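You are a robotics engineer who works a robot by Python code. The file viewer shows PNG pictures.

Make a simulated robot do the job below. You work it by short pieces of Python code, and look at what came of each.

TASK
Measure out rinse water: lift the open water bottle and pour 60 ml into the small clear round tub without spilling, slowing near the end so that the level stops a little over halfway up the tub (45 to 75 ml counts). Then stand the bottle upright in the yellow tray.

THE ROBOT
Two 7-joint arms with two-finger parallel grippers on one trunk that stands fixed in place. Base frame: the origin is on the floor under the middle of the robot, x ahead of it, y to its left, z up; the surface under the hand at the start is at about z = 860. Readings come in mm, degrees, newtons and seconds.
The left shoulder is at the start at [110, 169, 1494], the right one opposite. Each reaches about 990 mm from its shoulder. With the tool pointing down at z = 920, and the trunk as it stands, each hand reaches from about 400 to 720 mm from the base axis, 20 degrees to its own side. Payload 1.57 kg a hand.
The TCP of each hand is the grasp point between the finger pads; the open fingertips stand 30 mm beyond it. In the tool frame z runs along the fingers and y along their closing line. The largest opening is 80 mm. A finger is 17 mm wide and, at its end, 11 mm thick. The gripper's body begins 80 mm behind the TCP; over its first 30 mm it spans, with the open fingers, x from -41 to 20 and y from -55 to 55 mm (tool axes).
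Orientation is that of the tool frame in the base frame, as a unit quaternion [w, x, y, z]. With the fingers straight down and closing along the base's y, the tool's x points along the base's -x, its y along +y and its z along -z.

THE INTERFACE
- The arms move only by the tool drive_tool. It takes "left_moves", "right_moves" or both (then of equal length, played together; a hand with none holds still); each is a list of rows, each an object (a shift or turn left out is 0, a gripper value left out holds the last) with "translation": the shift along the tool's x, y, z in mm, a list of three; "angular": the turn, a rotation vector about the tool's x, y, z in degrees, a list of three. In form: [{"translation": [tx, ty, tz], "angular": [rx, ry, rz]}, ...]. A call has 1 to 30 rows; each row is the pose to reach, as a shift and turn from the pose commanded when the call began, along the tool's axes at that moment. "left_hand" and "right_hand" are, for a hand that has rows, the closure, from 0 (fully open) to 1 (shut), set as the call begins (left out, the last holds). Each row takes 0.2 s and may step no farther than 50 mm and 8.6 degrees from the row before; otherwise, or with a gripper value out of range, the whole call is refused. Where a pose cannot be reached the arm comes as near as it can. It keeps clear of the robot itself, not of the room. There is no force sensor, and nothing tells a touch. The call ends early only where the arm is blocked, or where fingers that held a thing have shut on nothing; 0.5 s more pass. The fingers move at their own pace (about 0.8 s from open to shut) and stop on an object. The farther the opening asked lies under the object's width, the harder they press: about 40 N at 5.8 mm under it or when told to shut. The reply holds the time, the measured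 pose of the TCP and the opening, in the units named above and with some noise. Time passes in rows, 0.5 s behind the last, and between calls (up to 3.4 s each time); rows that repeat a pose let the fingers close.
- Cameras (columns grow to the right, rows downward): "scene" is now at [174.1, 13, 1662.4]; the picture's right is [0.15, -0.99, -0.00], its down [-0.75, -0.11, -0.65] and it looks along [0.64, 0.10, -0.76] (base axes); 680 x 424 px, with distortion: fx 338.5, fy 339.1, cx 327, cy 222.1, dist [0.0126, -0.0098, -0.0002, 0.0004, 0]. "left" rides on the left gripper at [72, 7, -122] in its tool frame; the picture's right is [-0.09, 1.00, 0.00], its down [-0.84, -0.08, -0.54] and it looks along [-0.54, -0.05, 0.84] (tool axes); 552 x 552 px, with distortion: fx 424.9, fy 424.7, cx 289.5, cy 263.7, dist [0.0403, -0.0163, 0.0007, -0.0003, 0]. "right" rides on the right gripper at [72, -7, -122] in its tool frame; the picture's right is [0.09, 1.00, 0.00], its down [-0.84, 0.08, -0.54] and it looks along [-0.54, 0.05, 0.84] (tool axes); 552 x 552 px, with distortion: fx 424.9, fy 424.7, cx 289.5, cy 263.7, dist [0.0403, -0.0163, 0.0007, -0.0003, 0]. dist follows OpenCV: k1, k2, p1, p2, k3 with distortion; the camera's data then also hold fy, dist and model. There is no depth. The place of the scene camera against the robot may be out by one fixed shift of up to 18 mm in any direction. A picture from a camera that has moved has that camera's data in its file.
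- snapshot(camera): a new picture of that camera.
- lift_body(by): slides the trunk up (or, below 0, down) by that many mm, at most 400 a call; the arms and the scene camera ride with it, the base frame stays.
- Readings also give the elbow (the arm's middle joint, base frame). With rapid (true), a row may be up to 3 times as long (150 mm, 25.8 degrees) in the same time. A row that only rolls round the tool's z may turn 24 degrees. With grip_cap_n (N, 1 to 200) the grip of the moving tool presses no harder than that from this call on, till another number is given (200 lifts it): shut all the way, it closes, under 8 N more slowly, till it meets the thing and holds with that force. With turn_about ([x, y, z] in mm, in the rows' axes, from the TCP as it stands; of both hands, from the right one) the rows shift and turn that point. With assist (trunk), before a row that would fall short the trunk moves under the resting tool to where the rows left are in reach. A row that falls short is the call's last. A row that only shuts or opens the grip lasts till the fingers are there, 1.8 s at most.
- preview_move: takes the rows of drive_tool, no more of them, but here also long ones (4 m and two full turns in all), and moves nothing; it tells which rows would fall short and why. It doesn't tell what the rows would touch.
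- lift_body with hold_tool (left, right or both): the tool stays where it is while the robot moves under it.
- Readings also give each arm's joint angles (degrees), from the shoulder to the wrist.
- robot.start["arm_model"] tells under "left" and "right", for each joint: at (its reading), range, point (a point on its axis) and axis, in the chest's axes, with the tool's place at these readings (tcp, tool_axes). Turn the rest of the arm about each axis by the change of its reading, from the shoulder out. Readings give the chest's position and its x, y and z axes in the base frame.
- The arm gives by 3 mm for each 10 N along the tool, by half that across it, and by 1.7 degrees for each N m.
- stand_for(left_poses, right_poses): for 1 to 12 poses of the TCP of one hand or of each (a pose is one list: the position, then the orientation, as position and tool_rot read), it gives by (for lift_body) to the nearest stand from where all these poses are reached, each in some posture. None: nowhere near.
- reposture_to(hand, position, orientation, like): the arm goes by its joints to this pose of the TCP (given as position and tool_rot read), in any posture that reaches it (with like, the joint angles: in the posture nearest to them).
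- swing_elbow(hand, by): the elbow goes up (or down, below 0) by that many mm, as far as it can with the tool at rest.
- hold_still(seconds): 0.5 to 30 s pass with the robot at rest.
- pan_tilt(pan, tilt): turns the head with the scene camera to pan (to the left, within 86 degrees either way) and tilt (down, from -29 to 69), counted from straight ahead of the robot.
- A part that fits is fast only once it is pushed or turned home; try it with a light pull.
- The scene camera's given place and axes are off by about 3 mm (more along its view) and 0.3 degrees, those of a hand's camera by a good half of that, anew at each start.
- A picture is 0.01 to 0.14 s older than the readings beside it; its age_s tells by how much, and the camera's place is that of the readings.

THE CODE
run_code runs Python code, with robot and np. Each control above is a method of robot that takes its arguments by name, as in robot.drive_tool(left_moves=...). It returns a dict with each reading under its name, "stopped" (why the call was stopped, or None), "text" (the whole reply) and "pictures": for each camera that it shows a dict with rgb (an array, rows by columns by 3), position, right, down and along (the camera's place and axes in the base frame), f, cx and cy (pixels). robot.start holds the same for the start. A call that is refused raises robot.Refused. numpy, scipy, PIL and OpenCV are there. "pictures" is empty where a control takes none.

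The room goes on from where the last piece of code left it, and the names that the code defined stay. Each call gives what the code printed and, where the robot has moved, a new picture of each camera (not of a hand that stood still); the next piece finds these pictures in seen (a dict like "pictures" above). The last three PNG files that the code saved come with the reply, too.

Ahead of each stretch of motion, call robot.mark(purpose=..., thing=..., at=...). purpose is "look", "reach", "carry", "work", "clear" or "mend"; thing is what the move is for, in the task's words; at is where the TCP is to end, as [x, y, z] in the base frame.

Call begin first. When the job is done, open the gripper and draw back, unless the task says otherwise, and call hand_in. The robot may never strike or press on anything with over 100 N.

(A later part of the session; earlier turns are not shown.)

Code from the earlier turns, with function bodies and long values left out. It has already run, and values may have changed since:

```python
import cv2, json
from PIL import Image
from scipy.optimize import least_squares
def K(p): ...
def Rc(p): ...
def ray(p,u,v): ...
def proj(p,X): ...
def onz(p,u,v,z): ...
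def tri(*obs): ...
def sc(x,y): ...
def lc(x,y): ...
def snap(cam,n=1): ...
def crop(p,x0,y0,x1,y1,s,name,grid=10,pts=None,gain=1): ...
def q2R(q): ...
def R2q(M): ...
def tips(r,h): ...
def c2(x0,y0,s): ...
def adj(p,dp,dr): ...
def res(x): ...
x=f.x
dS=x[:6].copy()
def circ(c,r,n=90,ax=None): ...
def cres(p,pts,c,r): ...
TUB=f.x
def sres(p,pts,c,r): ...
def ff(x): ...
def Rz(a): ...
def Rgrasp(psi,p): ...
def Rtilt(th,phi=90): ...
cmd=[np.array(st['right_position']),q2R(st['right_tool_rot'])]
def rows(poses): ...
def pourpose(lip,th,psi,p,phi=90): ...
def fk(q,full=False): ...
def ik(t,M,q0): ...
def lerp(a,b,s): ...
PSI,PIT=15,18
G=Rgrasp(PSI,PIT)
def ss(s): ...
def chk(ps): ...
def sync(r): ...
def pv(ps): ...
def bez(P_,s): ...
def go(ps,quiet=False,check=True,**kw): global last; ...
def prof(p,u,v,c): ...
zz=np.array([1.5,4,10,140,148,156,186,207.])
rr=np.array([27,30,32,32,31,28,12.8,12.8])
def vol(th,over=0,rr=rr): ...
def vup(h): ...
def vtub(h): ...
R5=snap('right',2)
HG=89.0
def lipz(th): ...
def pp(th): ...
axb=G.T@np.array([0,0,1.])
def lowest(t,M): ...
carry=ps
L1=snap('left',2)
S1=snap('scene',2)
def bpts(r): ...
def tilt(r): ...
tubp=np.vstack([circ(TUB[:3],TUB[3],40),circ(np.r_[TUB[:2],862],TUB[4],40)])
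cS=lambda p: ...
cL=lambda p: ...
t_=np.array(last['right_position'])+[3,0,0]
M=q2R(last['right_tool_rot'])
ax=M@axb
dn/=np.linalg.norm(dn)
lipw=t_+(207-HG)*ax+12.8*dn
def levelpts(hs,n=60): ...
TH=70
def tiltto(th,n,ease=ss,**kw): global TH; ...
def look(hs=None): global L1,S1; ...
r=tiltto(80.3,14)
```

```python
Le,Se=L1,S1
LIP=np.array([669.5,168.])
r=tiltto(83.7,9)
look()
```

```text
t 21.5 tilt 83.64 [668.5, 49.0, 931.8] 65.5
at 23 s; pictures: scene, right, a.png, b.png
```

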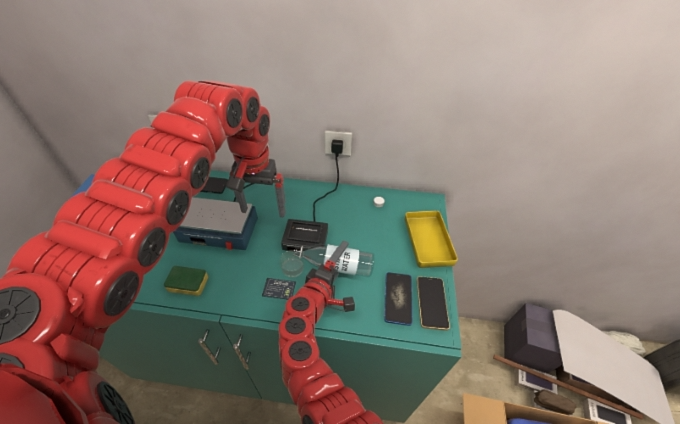

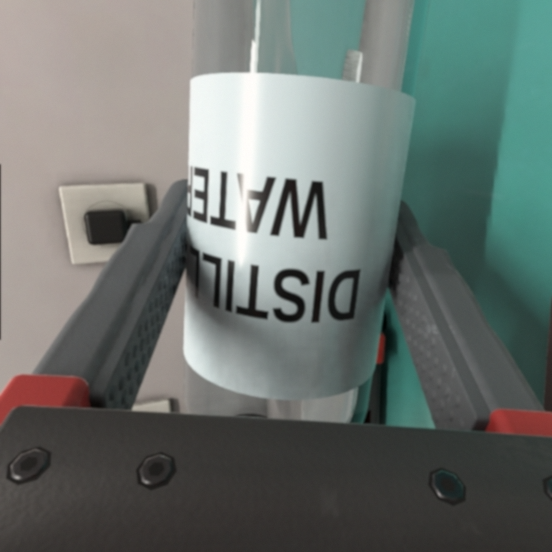

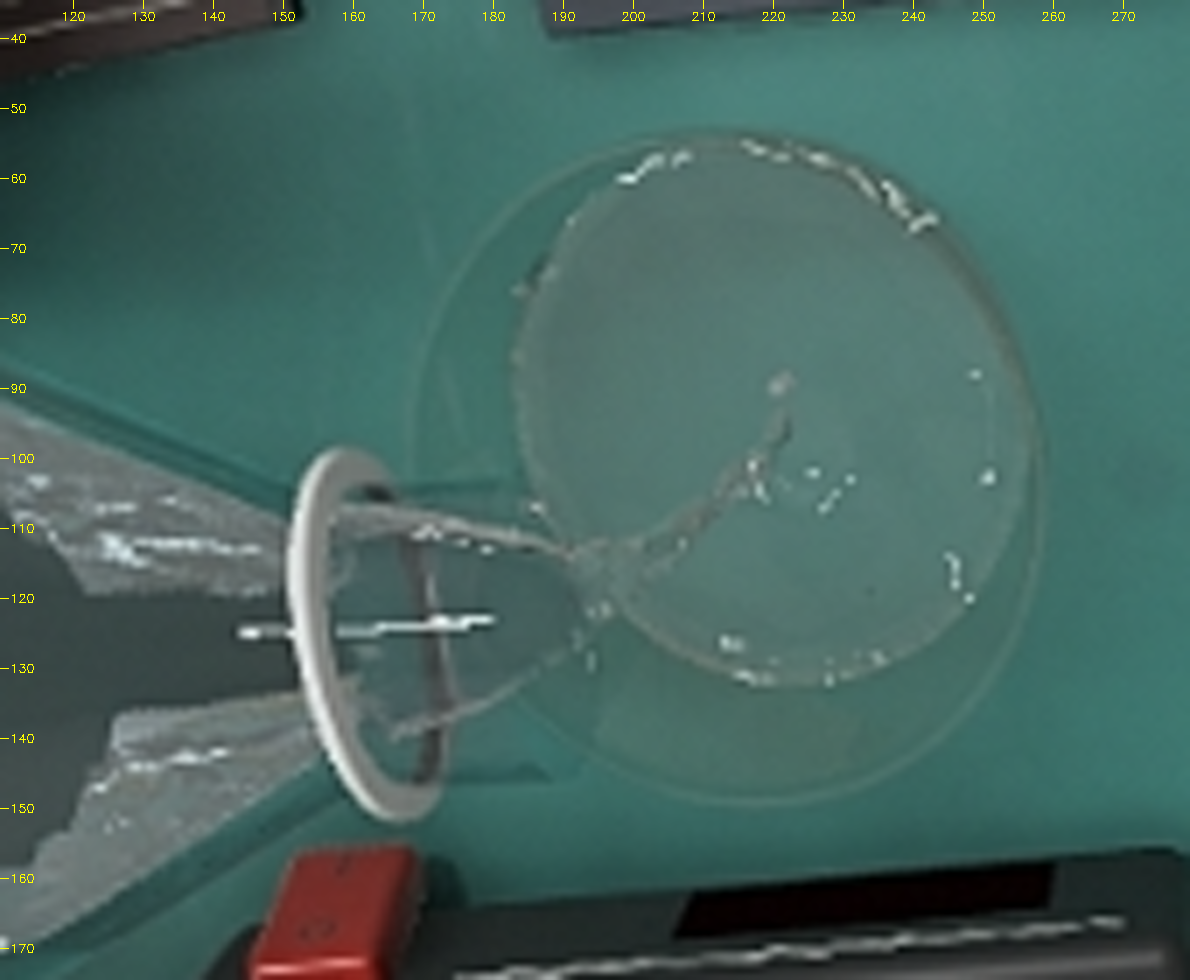

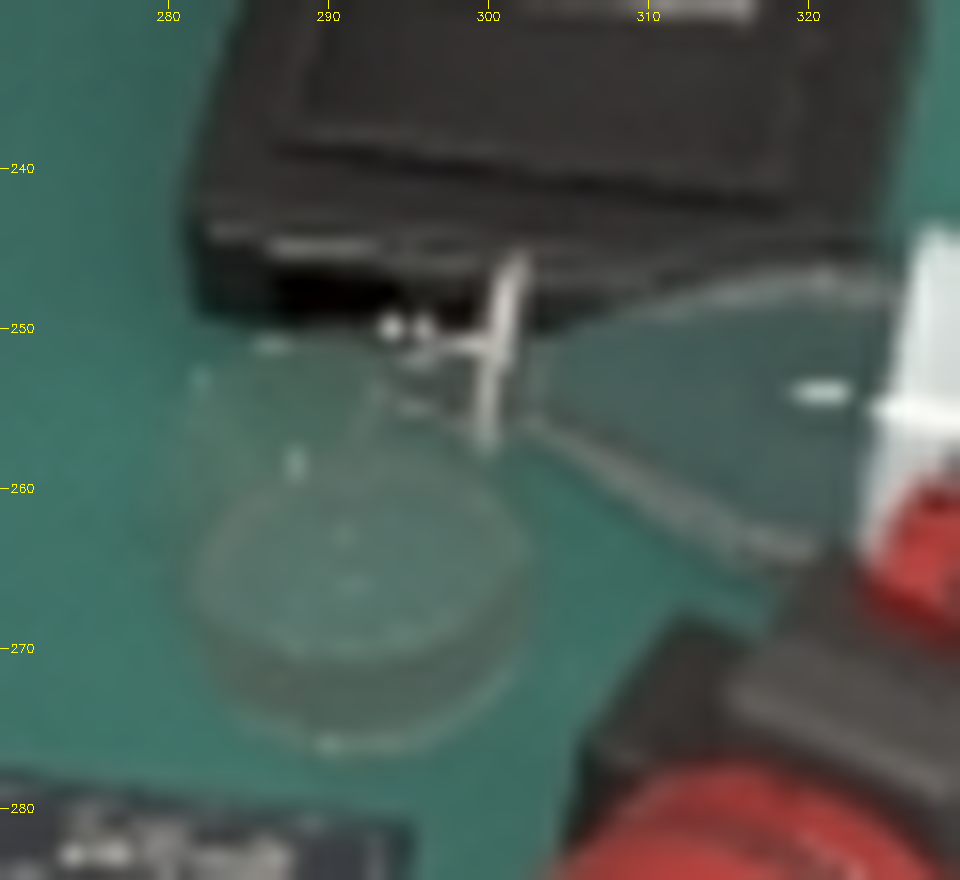

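```python
from scipy.ndimage import map_coordinates,gaussian_filter1d
la=c2(110,35,7);Lf=cL(Le)
rimE=[la(*a) for a in[(710,131),(560,178),(455,290),(412,440),(450,610),(590,755),(760,804),(900,770),(1010,655),(1046,510),(1020,370),(900,200)]]
botE=[la(*a) for a in[(530,380),(570,245),(660,165),(565,520),(670,620),(810,663),(930,625),(1000,545),(1026,440)]]
f=least_squares(lambda x:cres(Lf,rimE,x[[0,1,2]],x[3])+cres(Lf,botE,np.r_[x[:2],862],x[4]),TUB);TB=f.x;print(TB,f.fun)
HT=TB[2]-860
def rw(h): return TB[4]+(TB[3]-TB[4])*(h-2)/(HT-2)
def vtub(h):
    z=np.linspace(2,h,100);return (np.pi*(rw(z)-.7)**2).mean()*(h-2)/1000
HS=np.arange(-6,46,.25);AZ=np.radians(np.arange(-140,60,.5))
def unwrap(p):
    H,A=np.meshgrid(HS,AZ,indexing='ij');X=np.stack([TB[0]+rw(H)*np.cos(A),TB[1]+rw(H)*np.sin(A),860+H],-1)
    uv=proj(Lf,X.reshape(-1,3))
    a=cv2.cvtColor(Le['rgb'][0:45,180:300],cv2.COLOR_RGB2GRAY).astype(np.float32);b=cv2.cvtColor(p['rgb'][0:45,180:300],cv2.COLOR_RGB2GRAY).astype(np.float32)
    w=cv2.findTransformECC(a,b,np.eye(2,3,dtype=np.float32),cv2.MOTION_TRANSLATION)[1];uv=uv+w[:,2]
    return np.stack([map_coordinates(p['rgb'][...,c].astype(float),[uv[:,1],uv[:,0]],order=3).reshape(H.shape) for c in range(3)],-1)
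def showun(ps_,name='c.png'):
    out=[]
    for p in ps_:
        u=unwrap(p);u=np.clip((u-np.median(u.reshape(-1,3),0))*4+128,0,255).astype(np.uint8)[::-1]
        u=cv2.resize(u,None,fx=2.5,fy=2)
        for h in range(0,45,5):
            y=int((HS[-1]-h)*8);cv2.line(u,(0,y),(15,y),(255,255,0));cv2.line(u,(985,y),(999,y),(255,255,0));cv2.line(u,(700,y),(706,y),(255,255,0));cv2.putText(u,str(h),(18,y+4),0,.45,(255,255,0))
        out.append(u)
    Image.fromarray(np.vstack(out)).save(name)
def level(p):
    u=unwrap(p);e=unwrap(Le);d=u[...,0]/u[...,1]-e[...,0]/e[...,1]
    o=[]
    for a0,a1 in[(-125,-95),(-15,25)]:
        m=(np.degrees(AZ)>a0)&(np.degrees(AZ)<a1);pr=gaussian_filter1d(np.median(d[:,m],1),4,order=1)
        k=(HS>3)&(HS<36);h=HS[k][np.argmin(pr[k])];o.append((h,round(vtub(h))))
    return o
La=L1;look()
print(level(La),level(L1),vtub(HT),[(h,round(vtub(h))) for h in(19,21,23,24,25,28)])
showun([Le,La,L1])
```

```text
[670.74 175.98 900.78  33.81  28.89] [ 0.54 -0.57 -0.88 -0.16  0.54  0.17  0.04  0.11 -0.14 -0.2  -0.15  0.69  0.37  0.   -0.15  0.61 -0.59 -0.25 -0.03  0.09 -0.05]
[(np.float64(10.0), 21), (np.float64(8.25), 16)] [(np.float64(19.0), 46), (np.float64(17.5), 41)] 114.74477494251622 [(19, 46), (21, 52), (23, 58), (24, 61), (25, 64), (28, 73)]
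at 28 s; pictures: a.png, b.png, c.png
```

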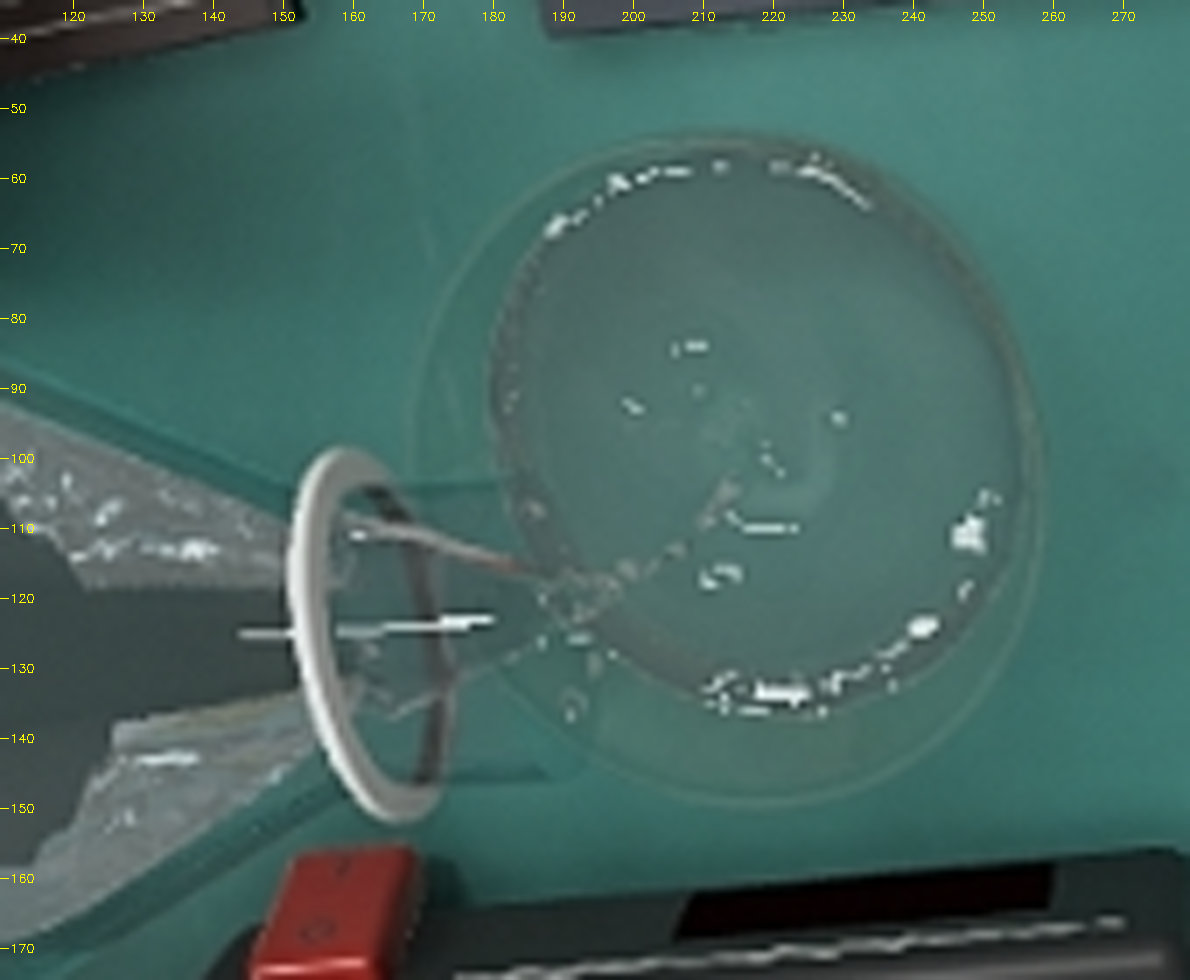

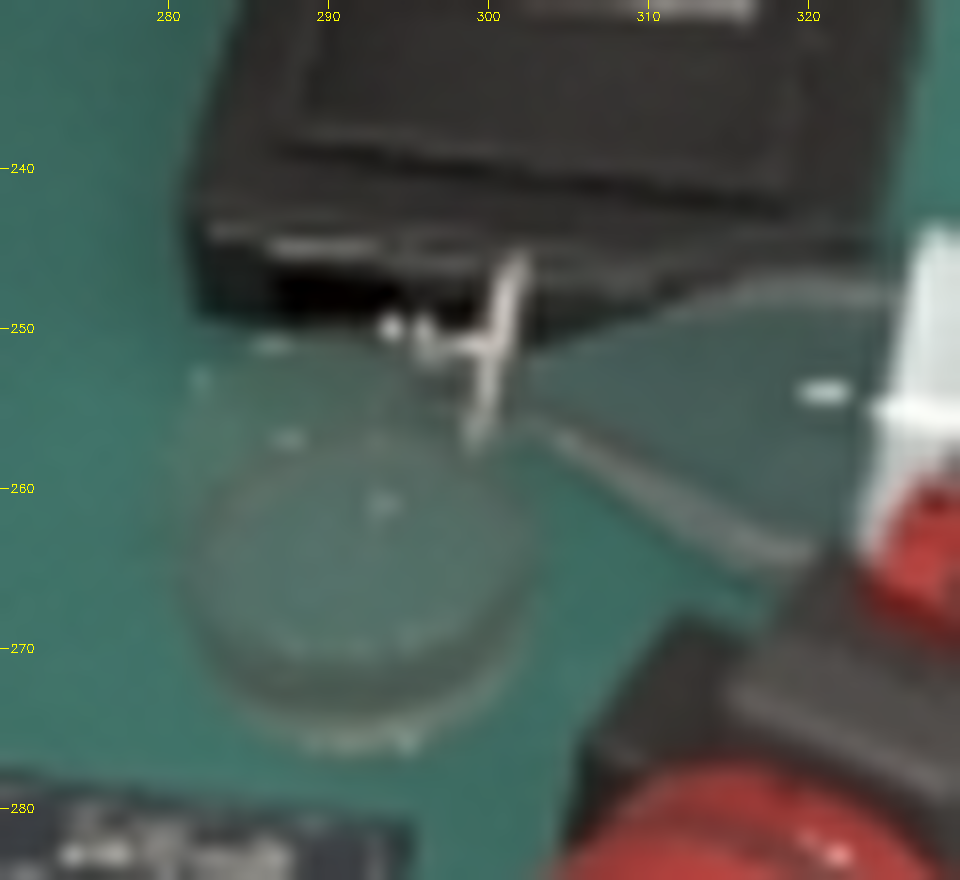

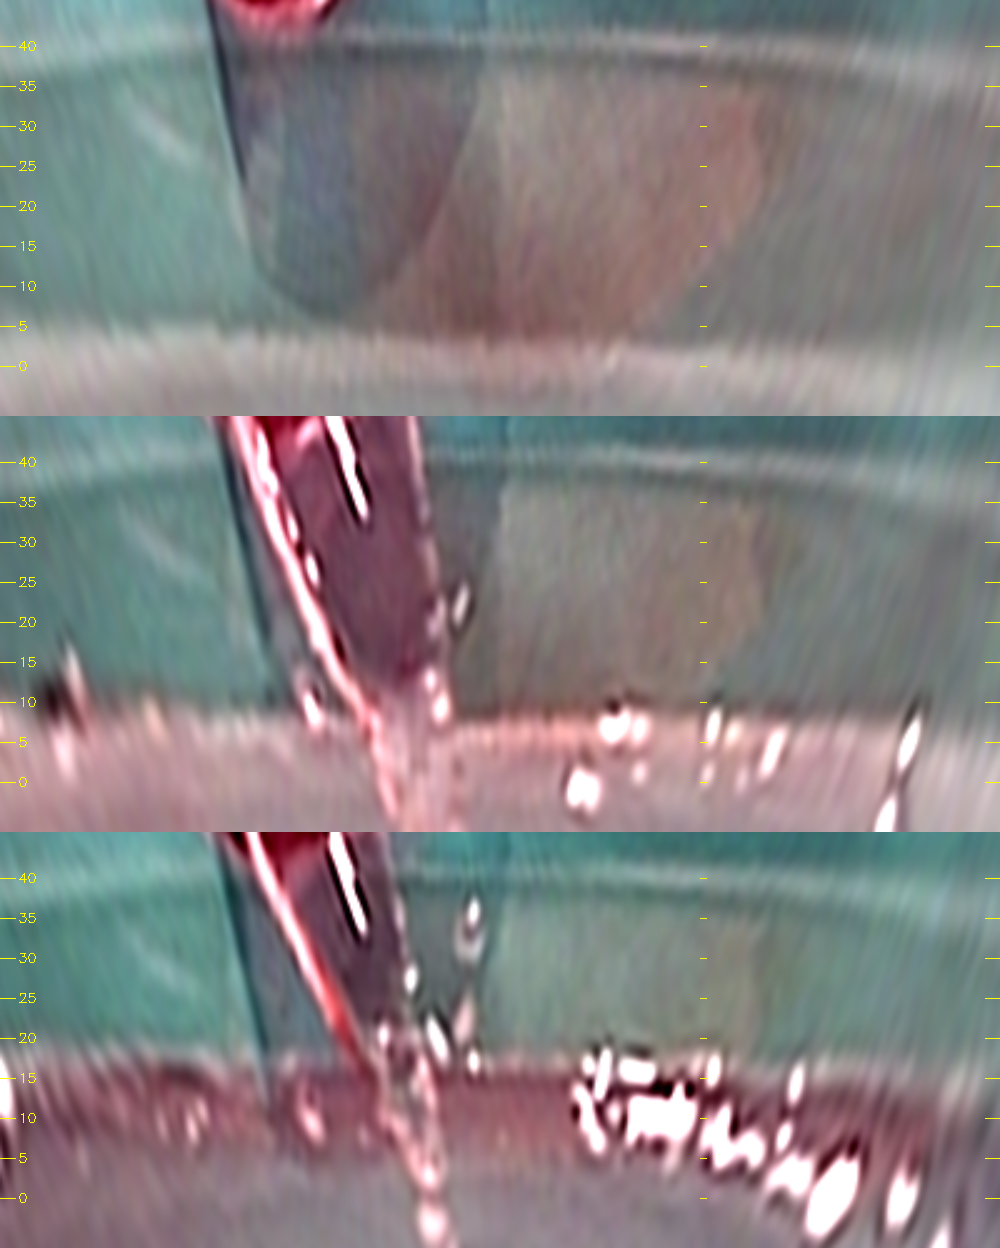

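```python
log=[];done=False
for i in range(4):
    p=snap('left');lv=level(p);h=np.mean([a for a,b in lv]);log.append(p);print(lv)
    if h>=22.0:
        r=tiltto(76,6,check=False);done=True;break
    if i<3: r=robot.hold_still(seconds=0.6);print(r['t'])
look();print(level(L1));showun([log[0],log[-1],L1])
```

```text
[(np.float64(20.25), 49), (np.float64(18.25), 44)]
33.2
[(np.float64(20.25), 49), (np.float64(18.25), 44)]
34.8
[(np.float64(20.0), 49), (np.float64(18.25), 44)]
36.1
[(np.float64(20.25), 49), (np.float64(18.25), 44)]
[(np.float64(20.0), 49), (np.float64(18.25), 44)]
at 38 s; pictures: scene, a.png, b.png, c.png
```

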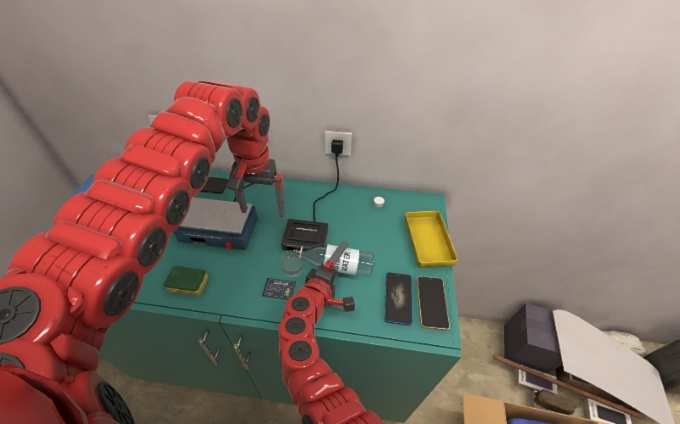

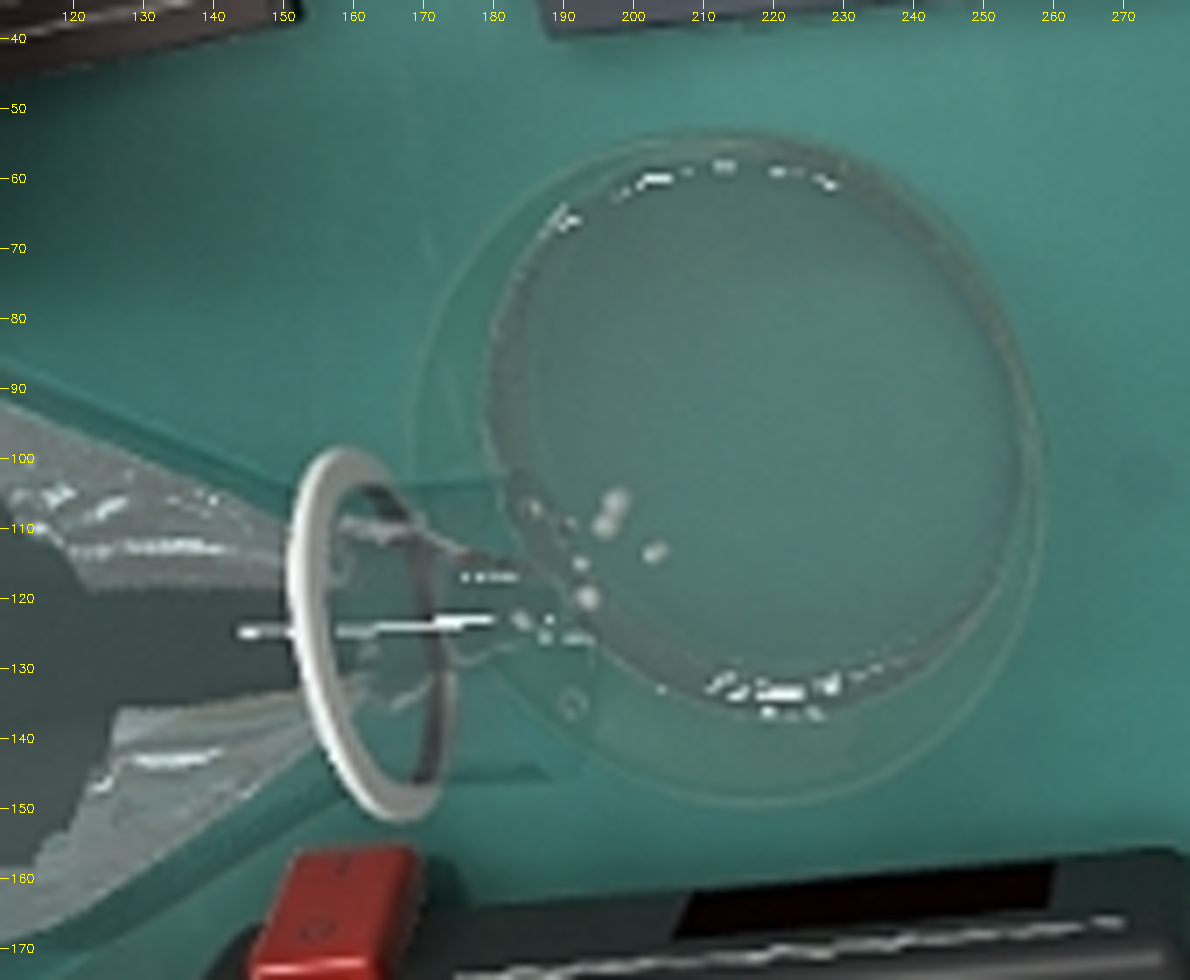

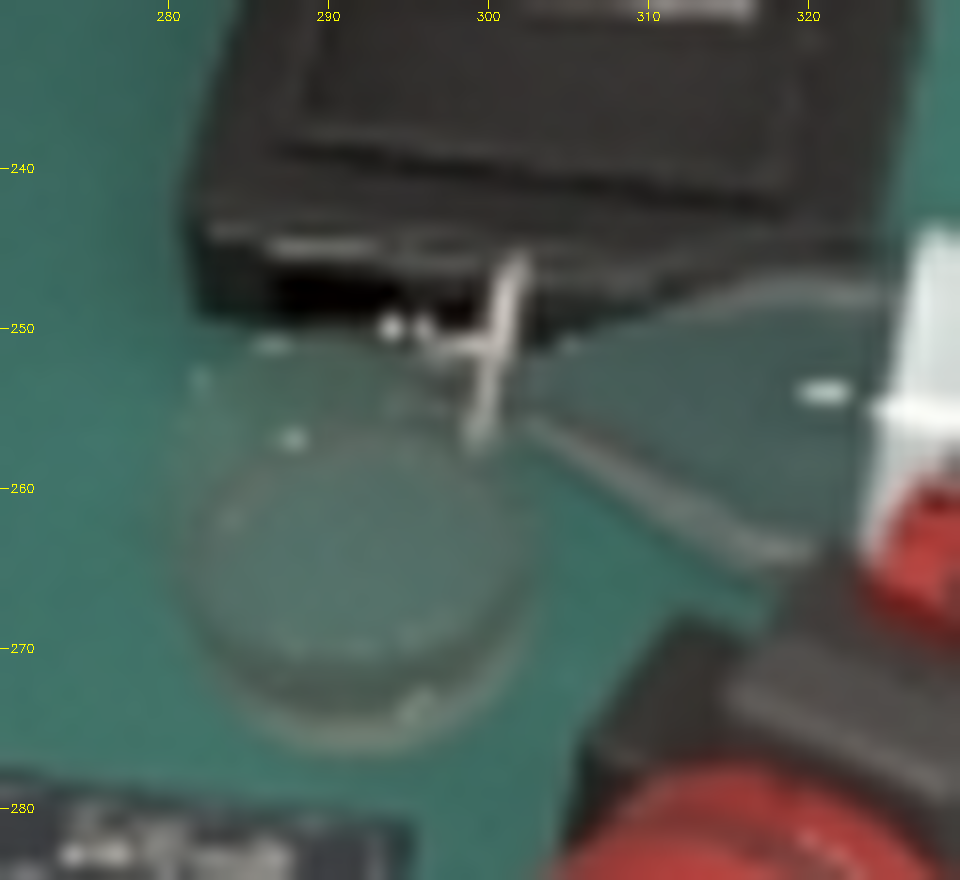

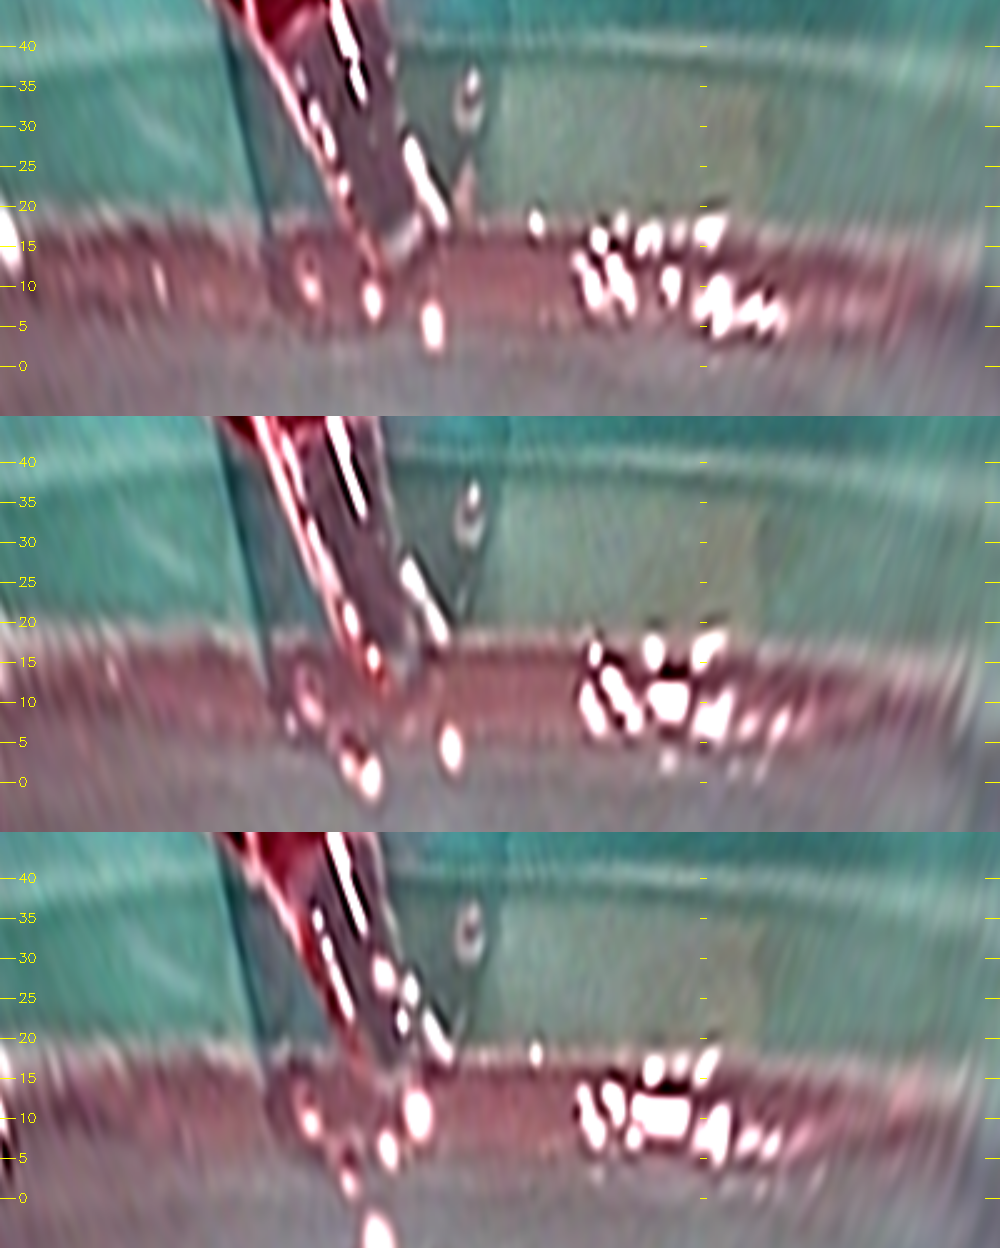

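```python
Lh,Sh=L1,S1
r=tiltto(84.32,5,check=False)
r=robot.hold_still(seconds=2.0)
look();print(level(L1));showun([Lh,L1])
```

```text
t 43.9 tilt 84.2 [667.3, 49.0, 932.7] 65.5
[(np.float64(23.25), 58), (np.float64(21.5), 53)]
at 48 s; pictures: scene, a.png, b.png, c.png
```

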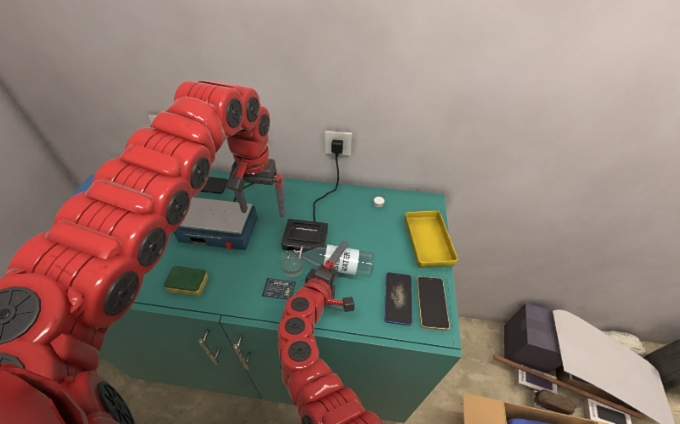

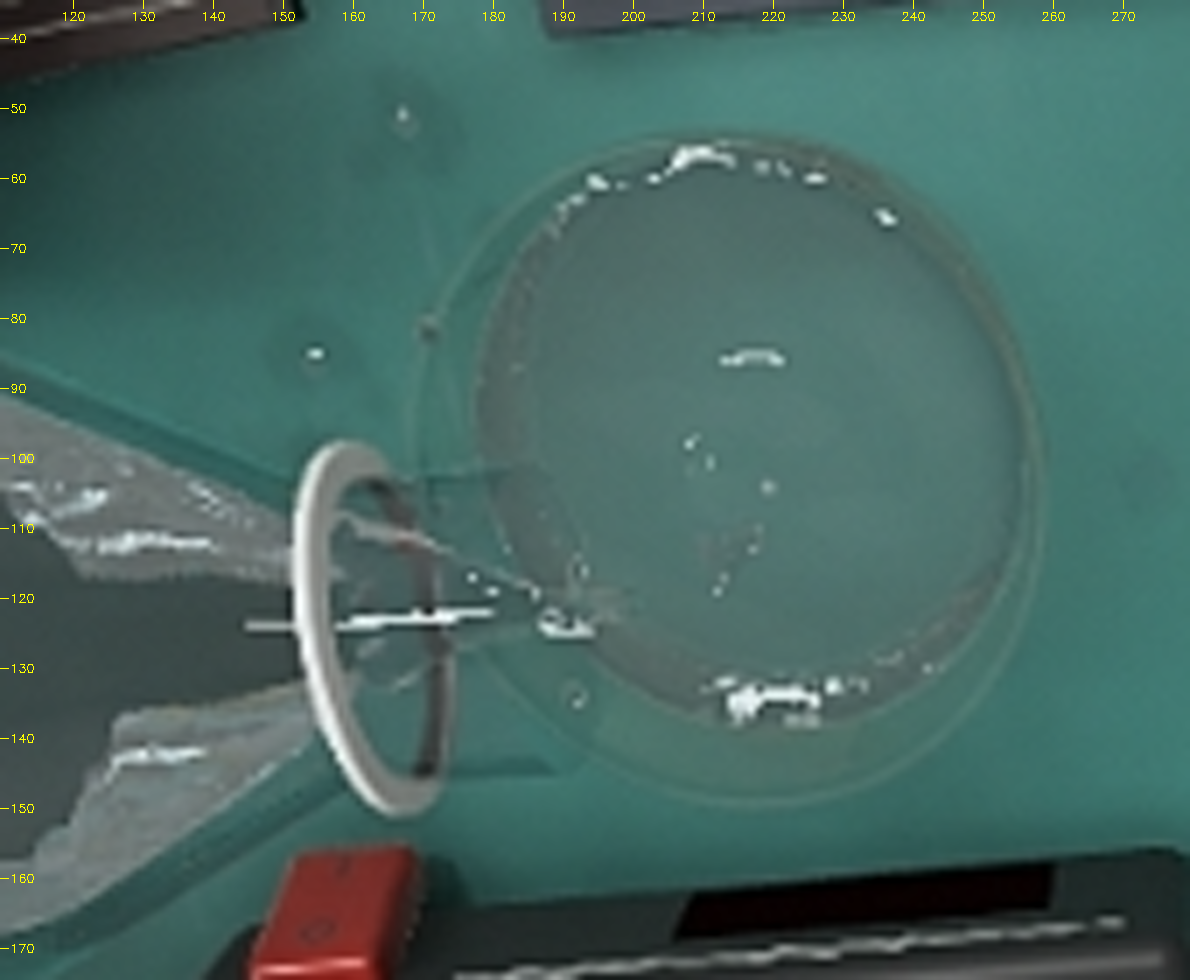

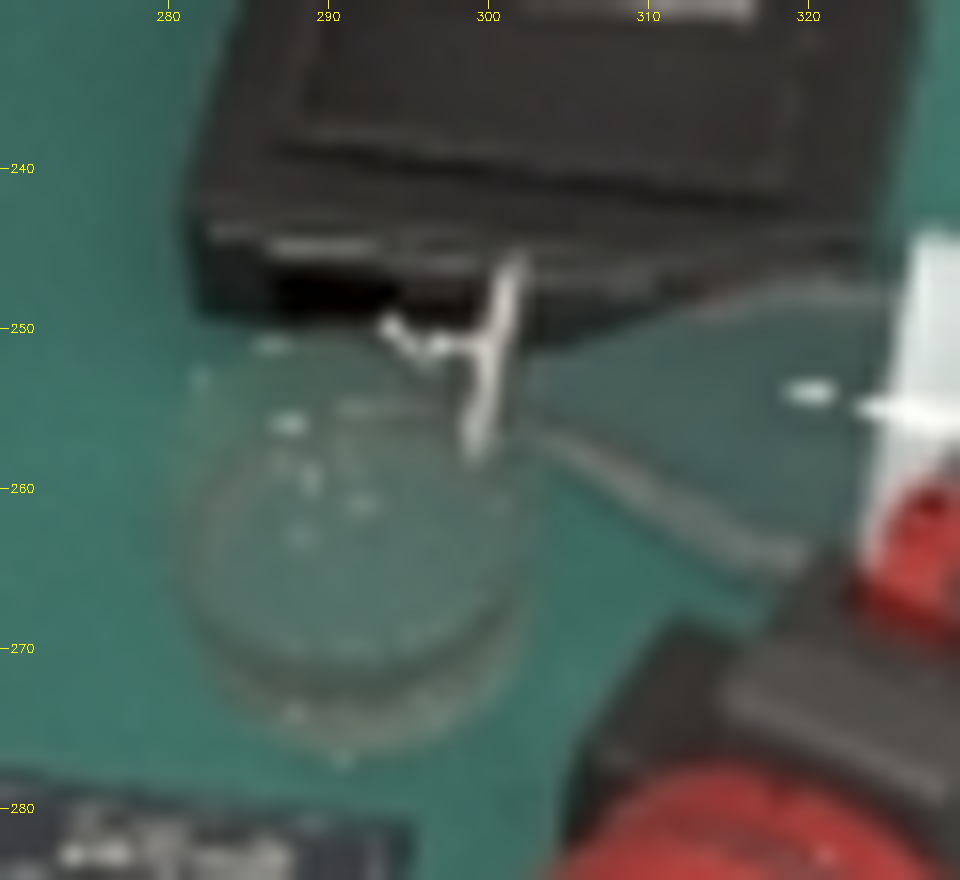

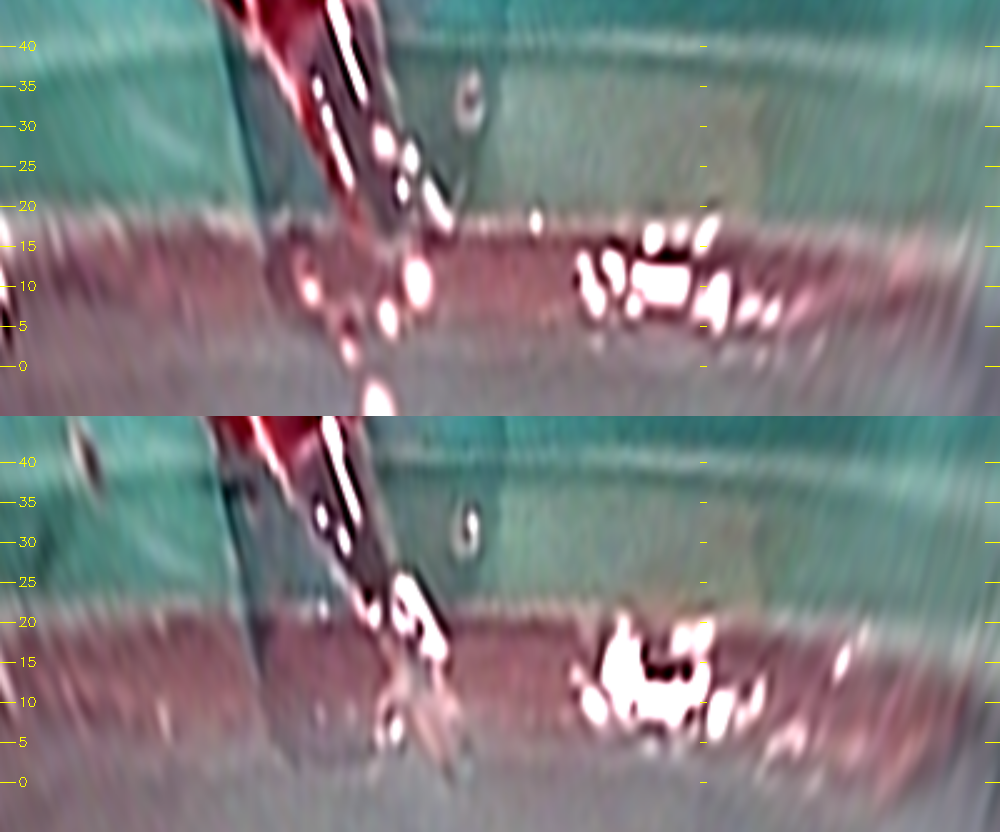

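```python
n=30;top=np.array([812.,-206.5,996.]);ps=[];PS2=8
for i in range(1,n+1):
    th=TH*(1-ss(min(1,i/23)))
    b=pp(max(th,55))[0].copy()
    if th<70: b[:2]=pp(70)[0][:2]
    sxy=ss(np.clip((i-8)/(n-8),0,1));sz=ss(np.clip((i-4)/14,0,1))
    t=np.r_[b[:2]+(top[:2]-b[:2])*sxy,b[2]+(1008-b[2])*sz-12*ss(np.clip((i-23)/7,0,1))]
    ps.append((t,Rz((PS2-PSI)*sxy)@Rtilt(th)@G))
low=[lowest(*p)[:2] for p in ps];print(low,chk(ps));assert np.min(low)>=10
robot.mark(purpose='carry',thing='water bottle',at=[812,-206.5,952])
try: r=go(ps)
except AssertionError as e:
    print('stopped',e)
    if tilt(last)>80: tiltto(74,6,check=False)
look();print(level(L1));showun([Lh,L1])
```

```text
[(29, 21), (25, 18), (17, 13), (14, 14), (15, 19), (18, 27), (22, 37), (26, 47), (31, 57), (32, 65), (34, 73), (36, 81), (39, 90), (43, 92), (47, 94), (50, 95), (53, 96), (55, 95), (56, 94), (57, 93), (58, 93), (59, 93), (59, 92), (58, 92), (57, 90), (54, 88), (52, 85), (49, 83), (48, 81), (47, 80)] (np.float64(20.07392371338684), np.float64(5.501576944239688))
t: 55.5
left_position: [674.0, 232.5, 1111.9]
left_tool_rot: [-0.002, 0.0, 1.0, 0.0]
left_finger_gap: 80.1
left_joint angles: [51.0, 33.8, -29.7, 0.5, 9.8, -32.6, 9.3]
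left_elbow: [476.9, 264.0, 1387.9]
right_position: [810.9, -209.2, 995.5]
right_tool_rot: [0.586, -0.056, 0.808, 0.04]
right_finger_gap: 65.5
right_joint angles: [26.9, 10.5, -11.6, 14.1, 29.7, -9.4, -52.9]
right_elbow: [384.5, -202.9, 1082.8]
right joints allow a turn about the tool's z of: [360.0, -130.0]
trunk travel left (down, up): [-808.0, 82.0]
chest position: [6.5, -0.1, 1407.9]
chest axes: [[1.0, 0.0, -0.0036], [0.0, 1.0, -0.0002], [0.0036, 0.0002, 1.0]]
head pan, tilt: [8.4, 49.3]
err [-1.1 -2.7 -0.5] [-0.07  0.09 -0.11]
[(np.float64(26.0), 67), (np.float64(21.5), 53)]
at 55 s; pictures: scene, right, a.png, b.png, c.png
```

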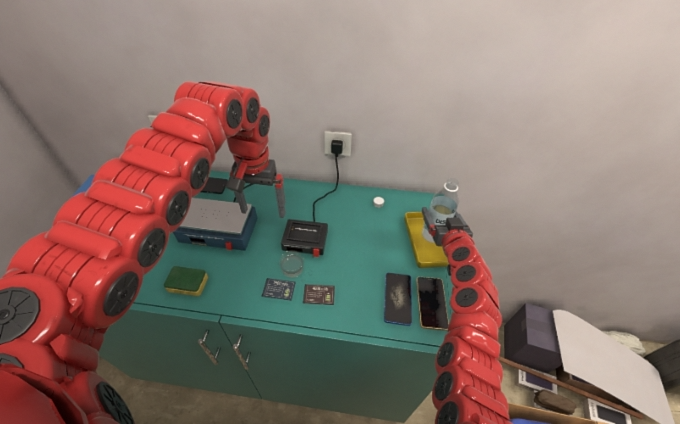

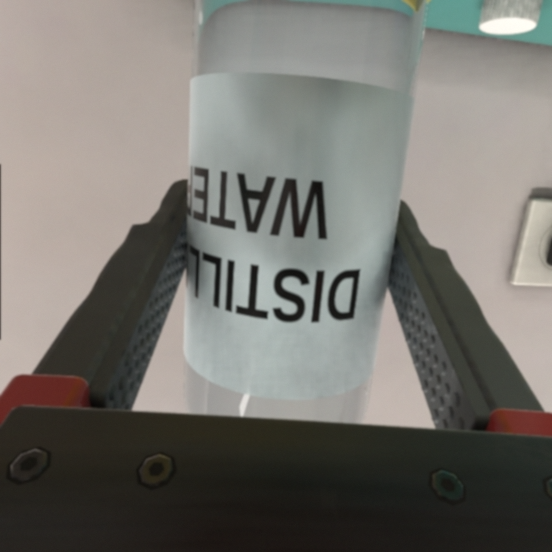

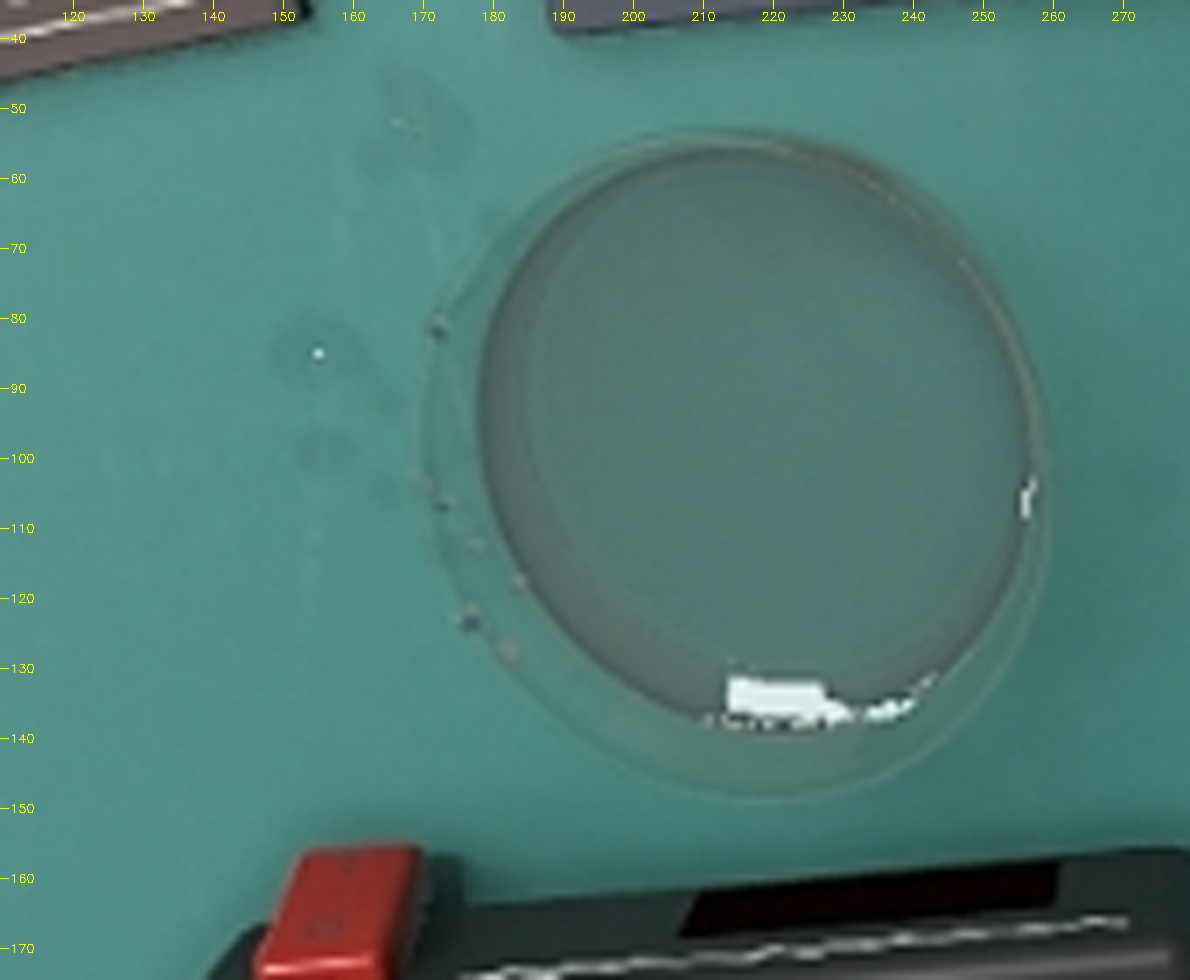

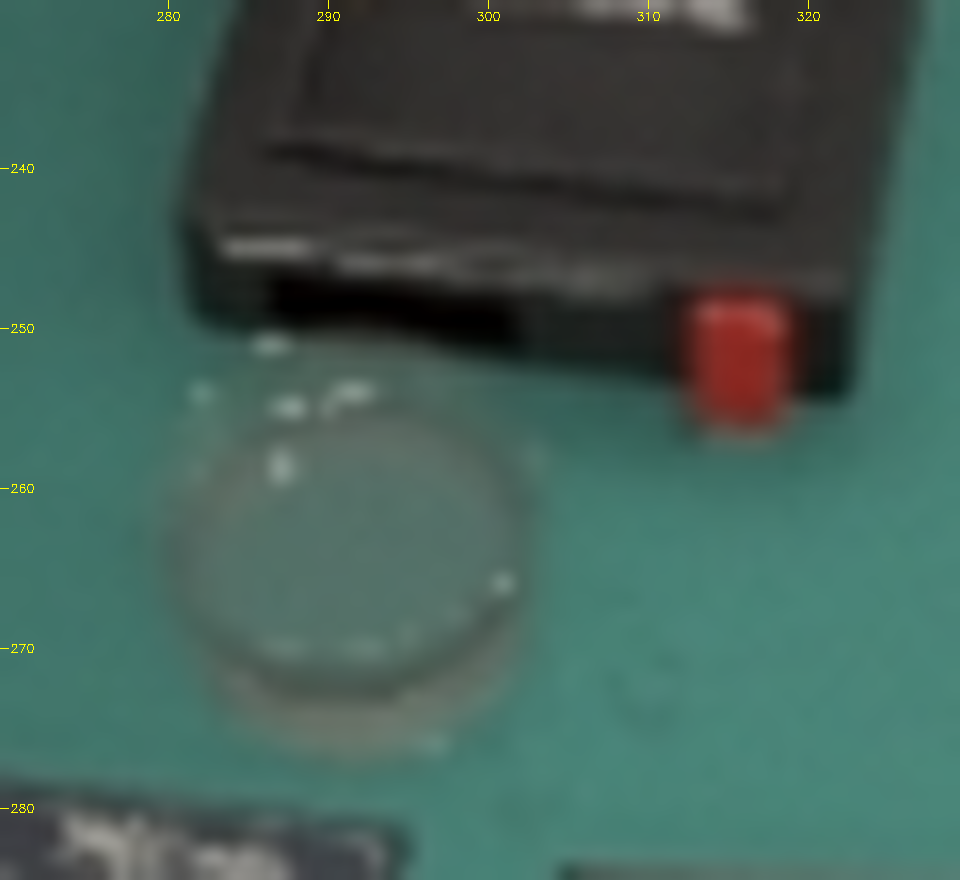

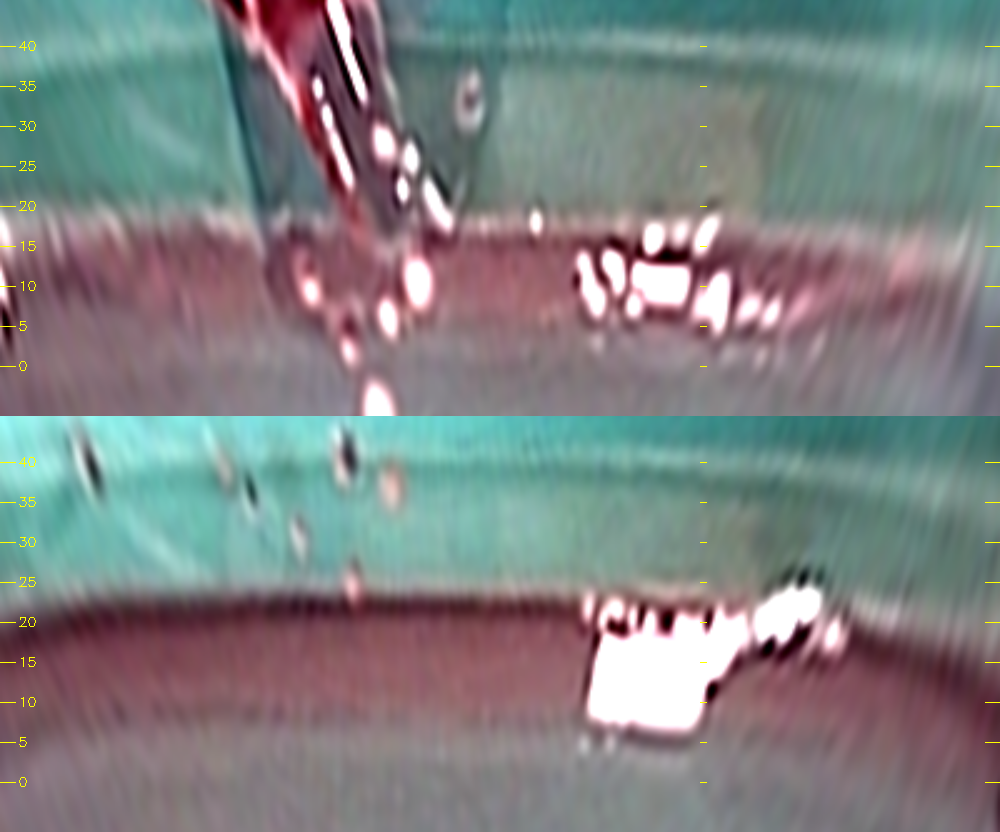

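```python
a=tuple(cmd);dest=(np.array([812.5,-205.5,951.3]),a[1])
robot.mark(purpose='carry',thing='water bottle',at=dest[0].tolist())
r=go([lerp(a,dest,s) for s in(.1,.32,.58,.79,.92,.98,1)])
S1=snap('scene',2)
crop(S1,385,170,495,300,8,'a.png',pts=proj(cS(S1),bpts(r)))
R6=snap('right',2)
Image.fromarray(np.hstack([R5['rgb'],R6['rgb']])).save('b.png')
```

```text
t: 57.4
left_position: [673.2, 232.6, 1112.1]
left_tool_rot: [-0.001, 0.0, 1.0, 0.0]
left_finger_gap: 80.1
left_joint angles: [50.7, 33.8, -29.6, 0.5, 9.8, -32.6, 9.3]
left_elbow: [479.1, 261.0, 1386.9]
right_position: [810.9, -208.0, 953.4]
right_tool_rot: [0.586, -0.056, 0.807, 0.042]
right_finger_gap: 65.5
right_joint angles: [25.0, 11.8, -9.3, 10.3, 53.3, -6.4, -73.4]
right_elbow: [388.1, -211.2, 1072.6]
right joints allow a turn about the tool's z of: [350.0, -100.0]
trunk travel left (down, up): [-808.0, 82.0]
chest position: [3.7, 0.2, 1408.3]
chest axes: [[1.0, 0.0, -0.0025], [0.0, 1.0, -0.0003], [0.0025, 0.0003, 1.0]]
head pan, tilt: [8.4, 49.3]
err [-1.6 -2.5  2.1] [0.12 0.04 0.03]
at 57 s; pictures: scene, right, a.png, b.png
```

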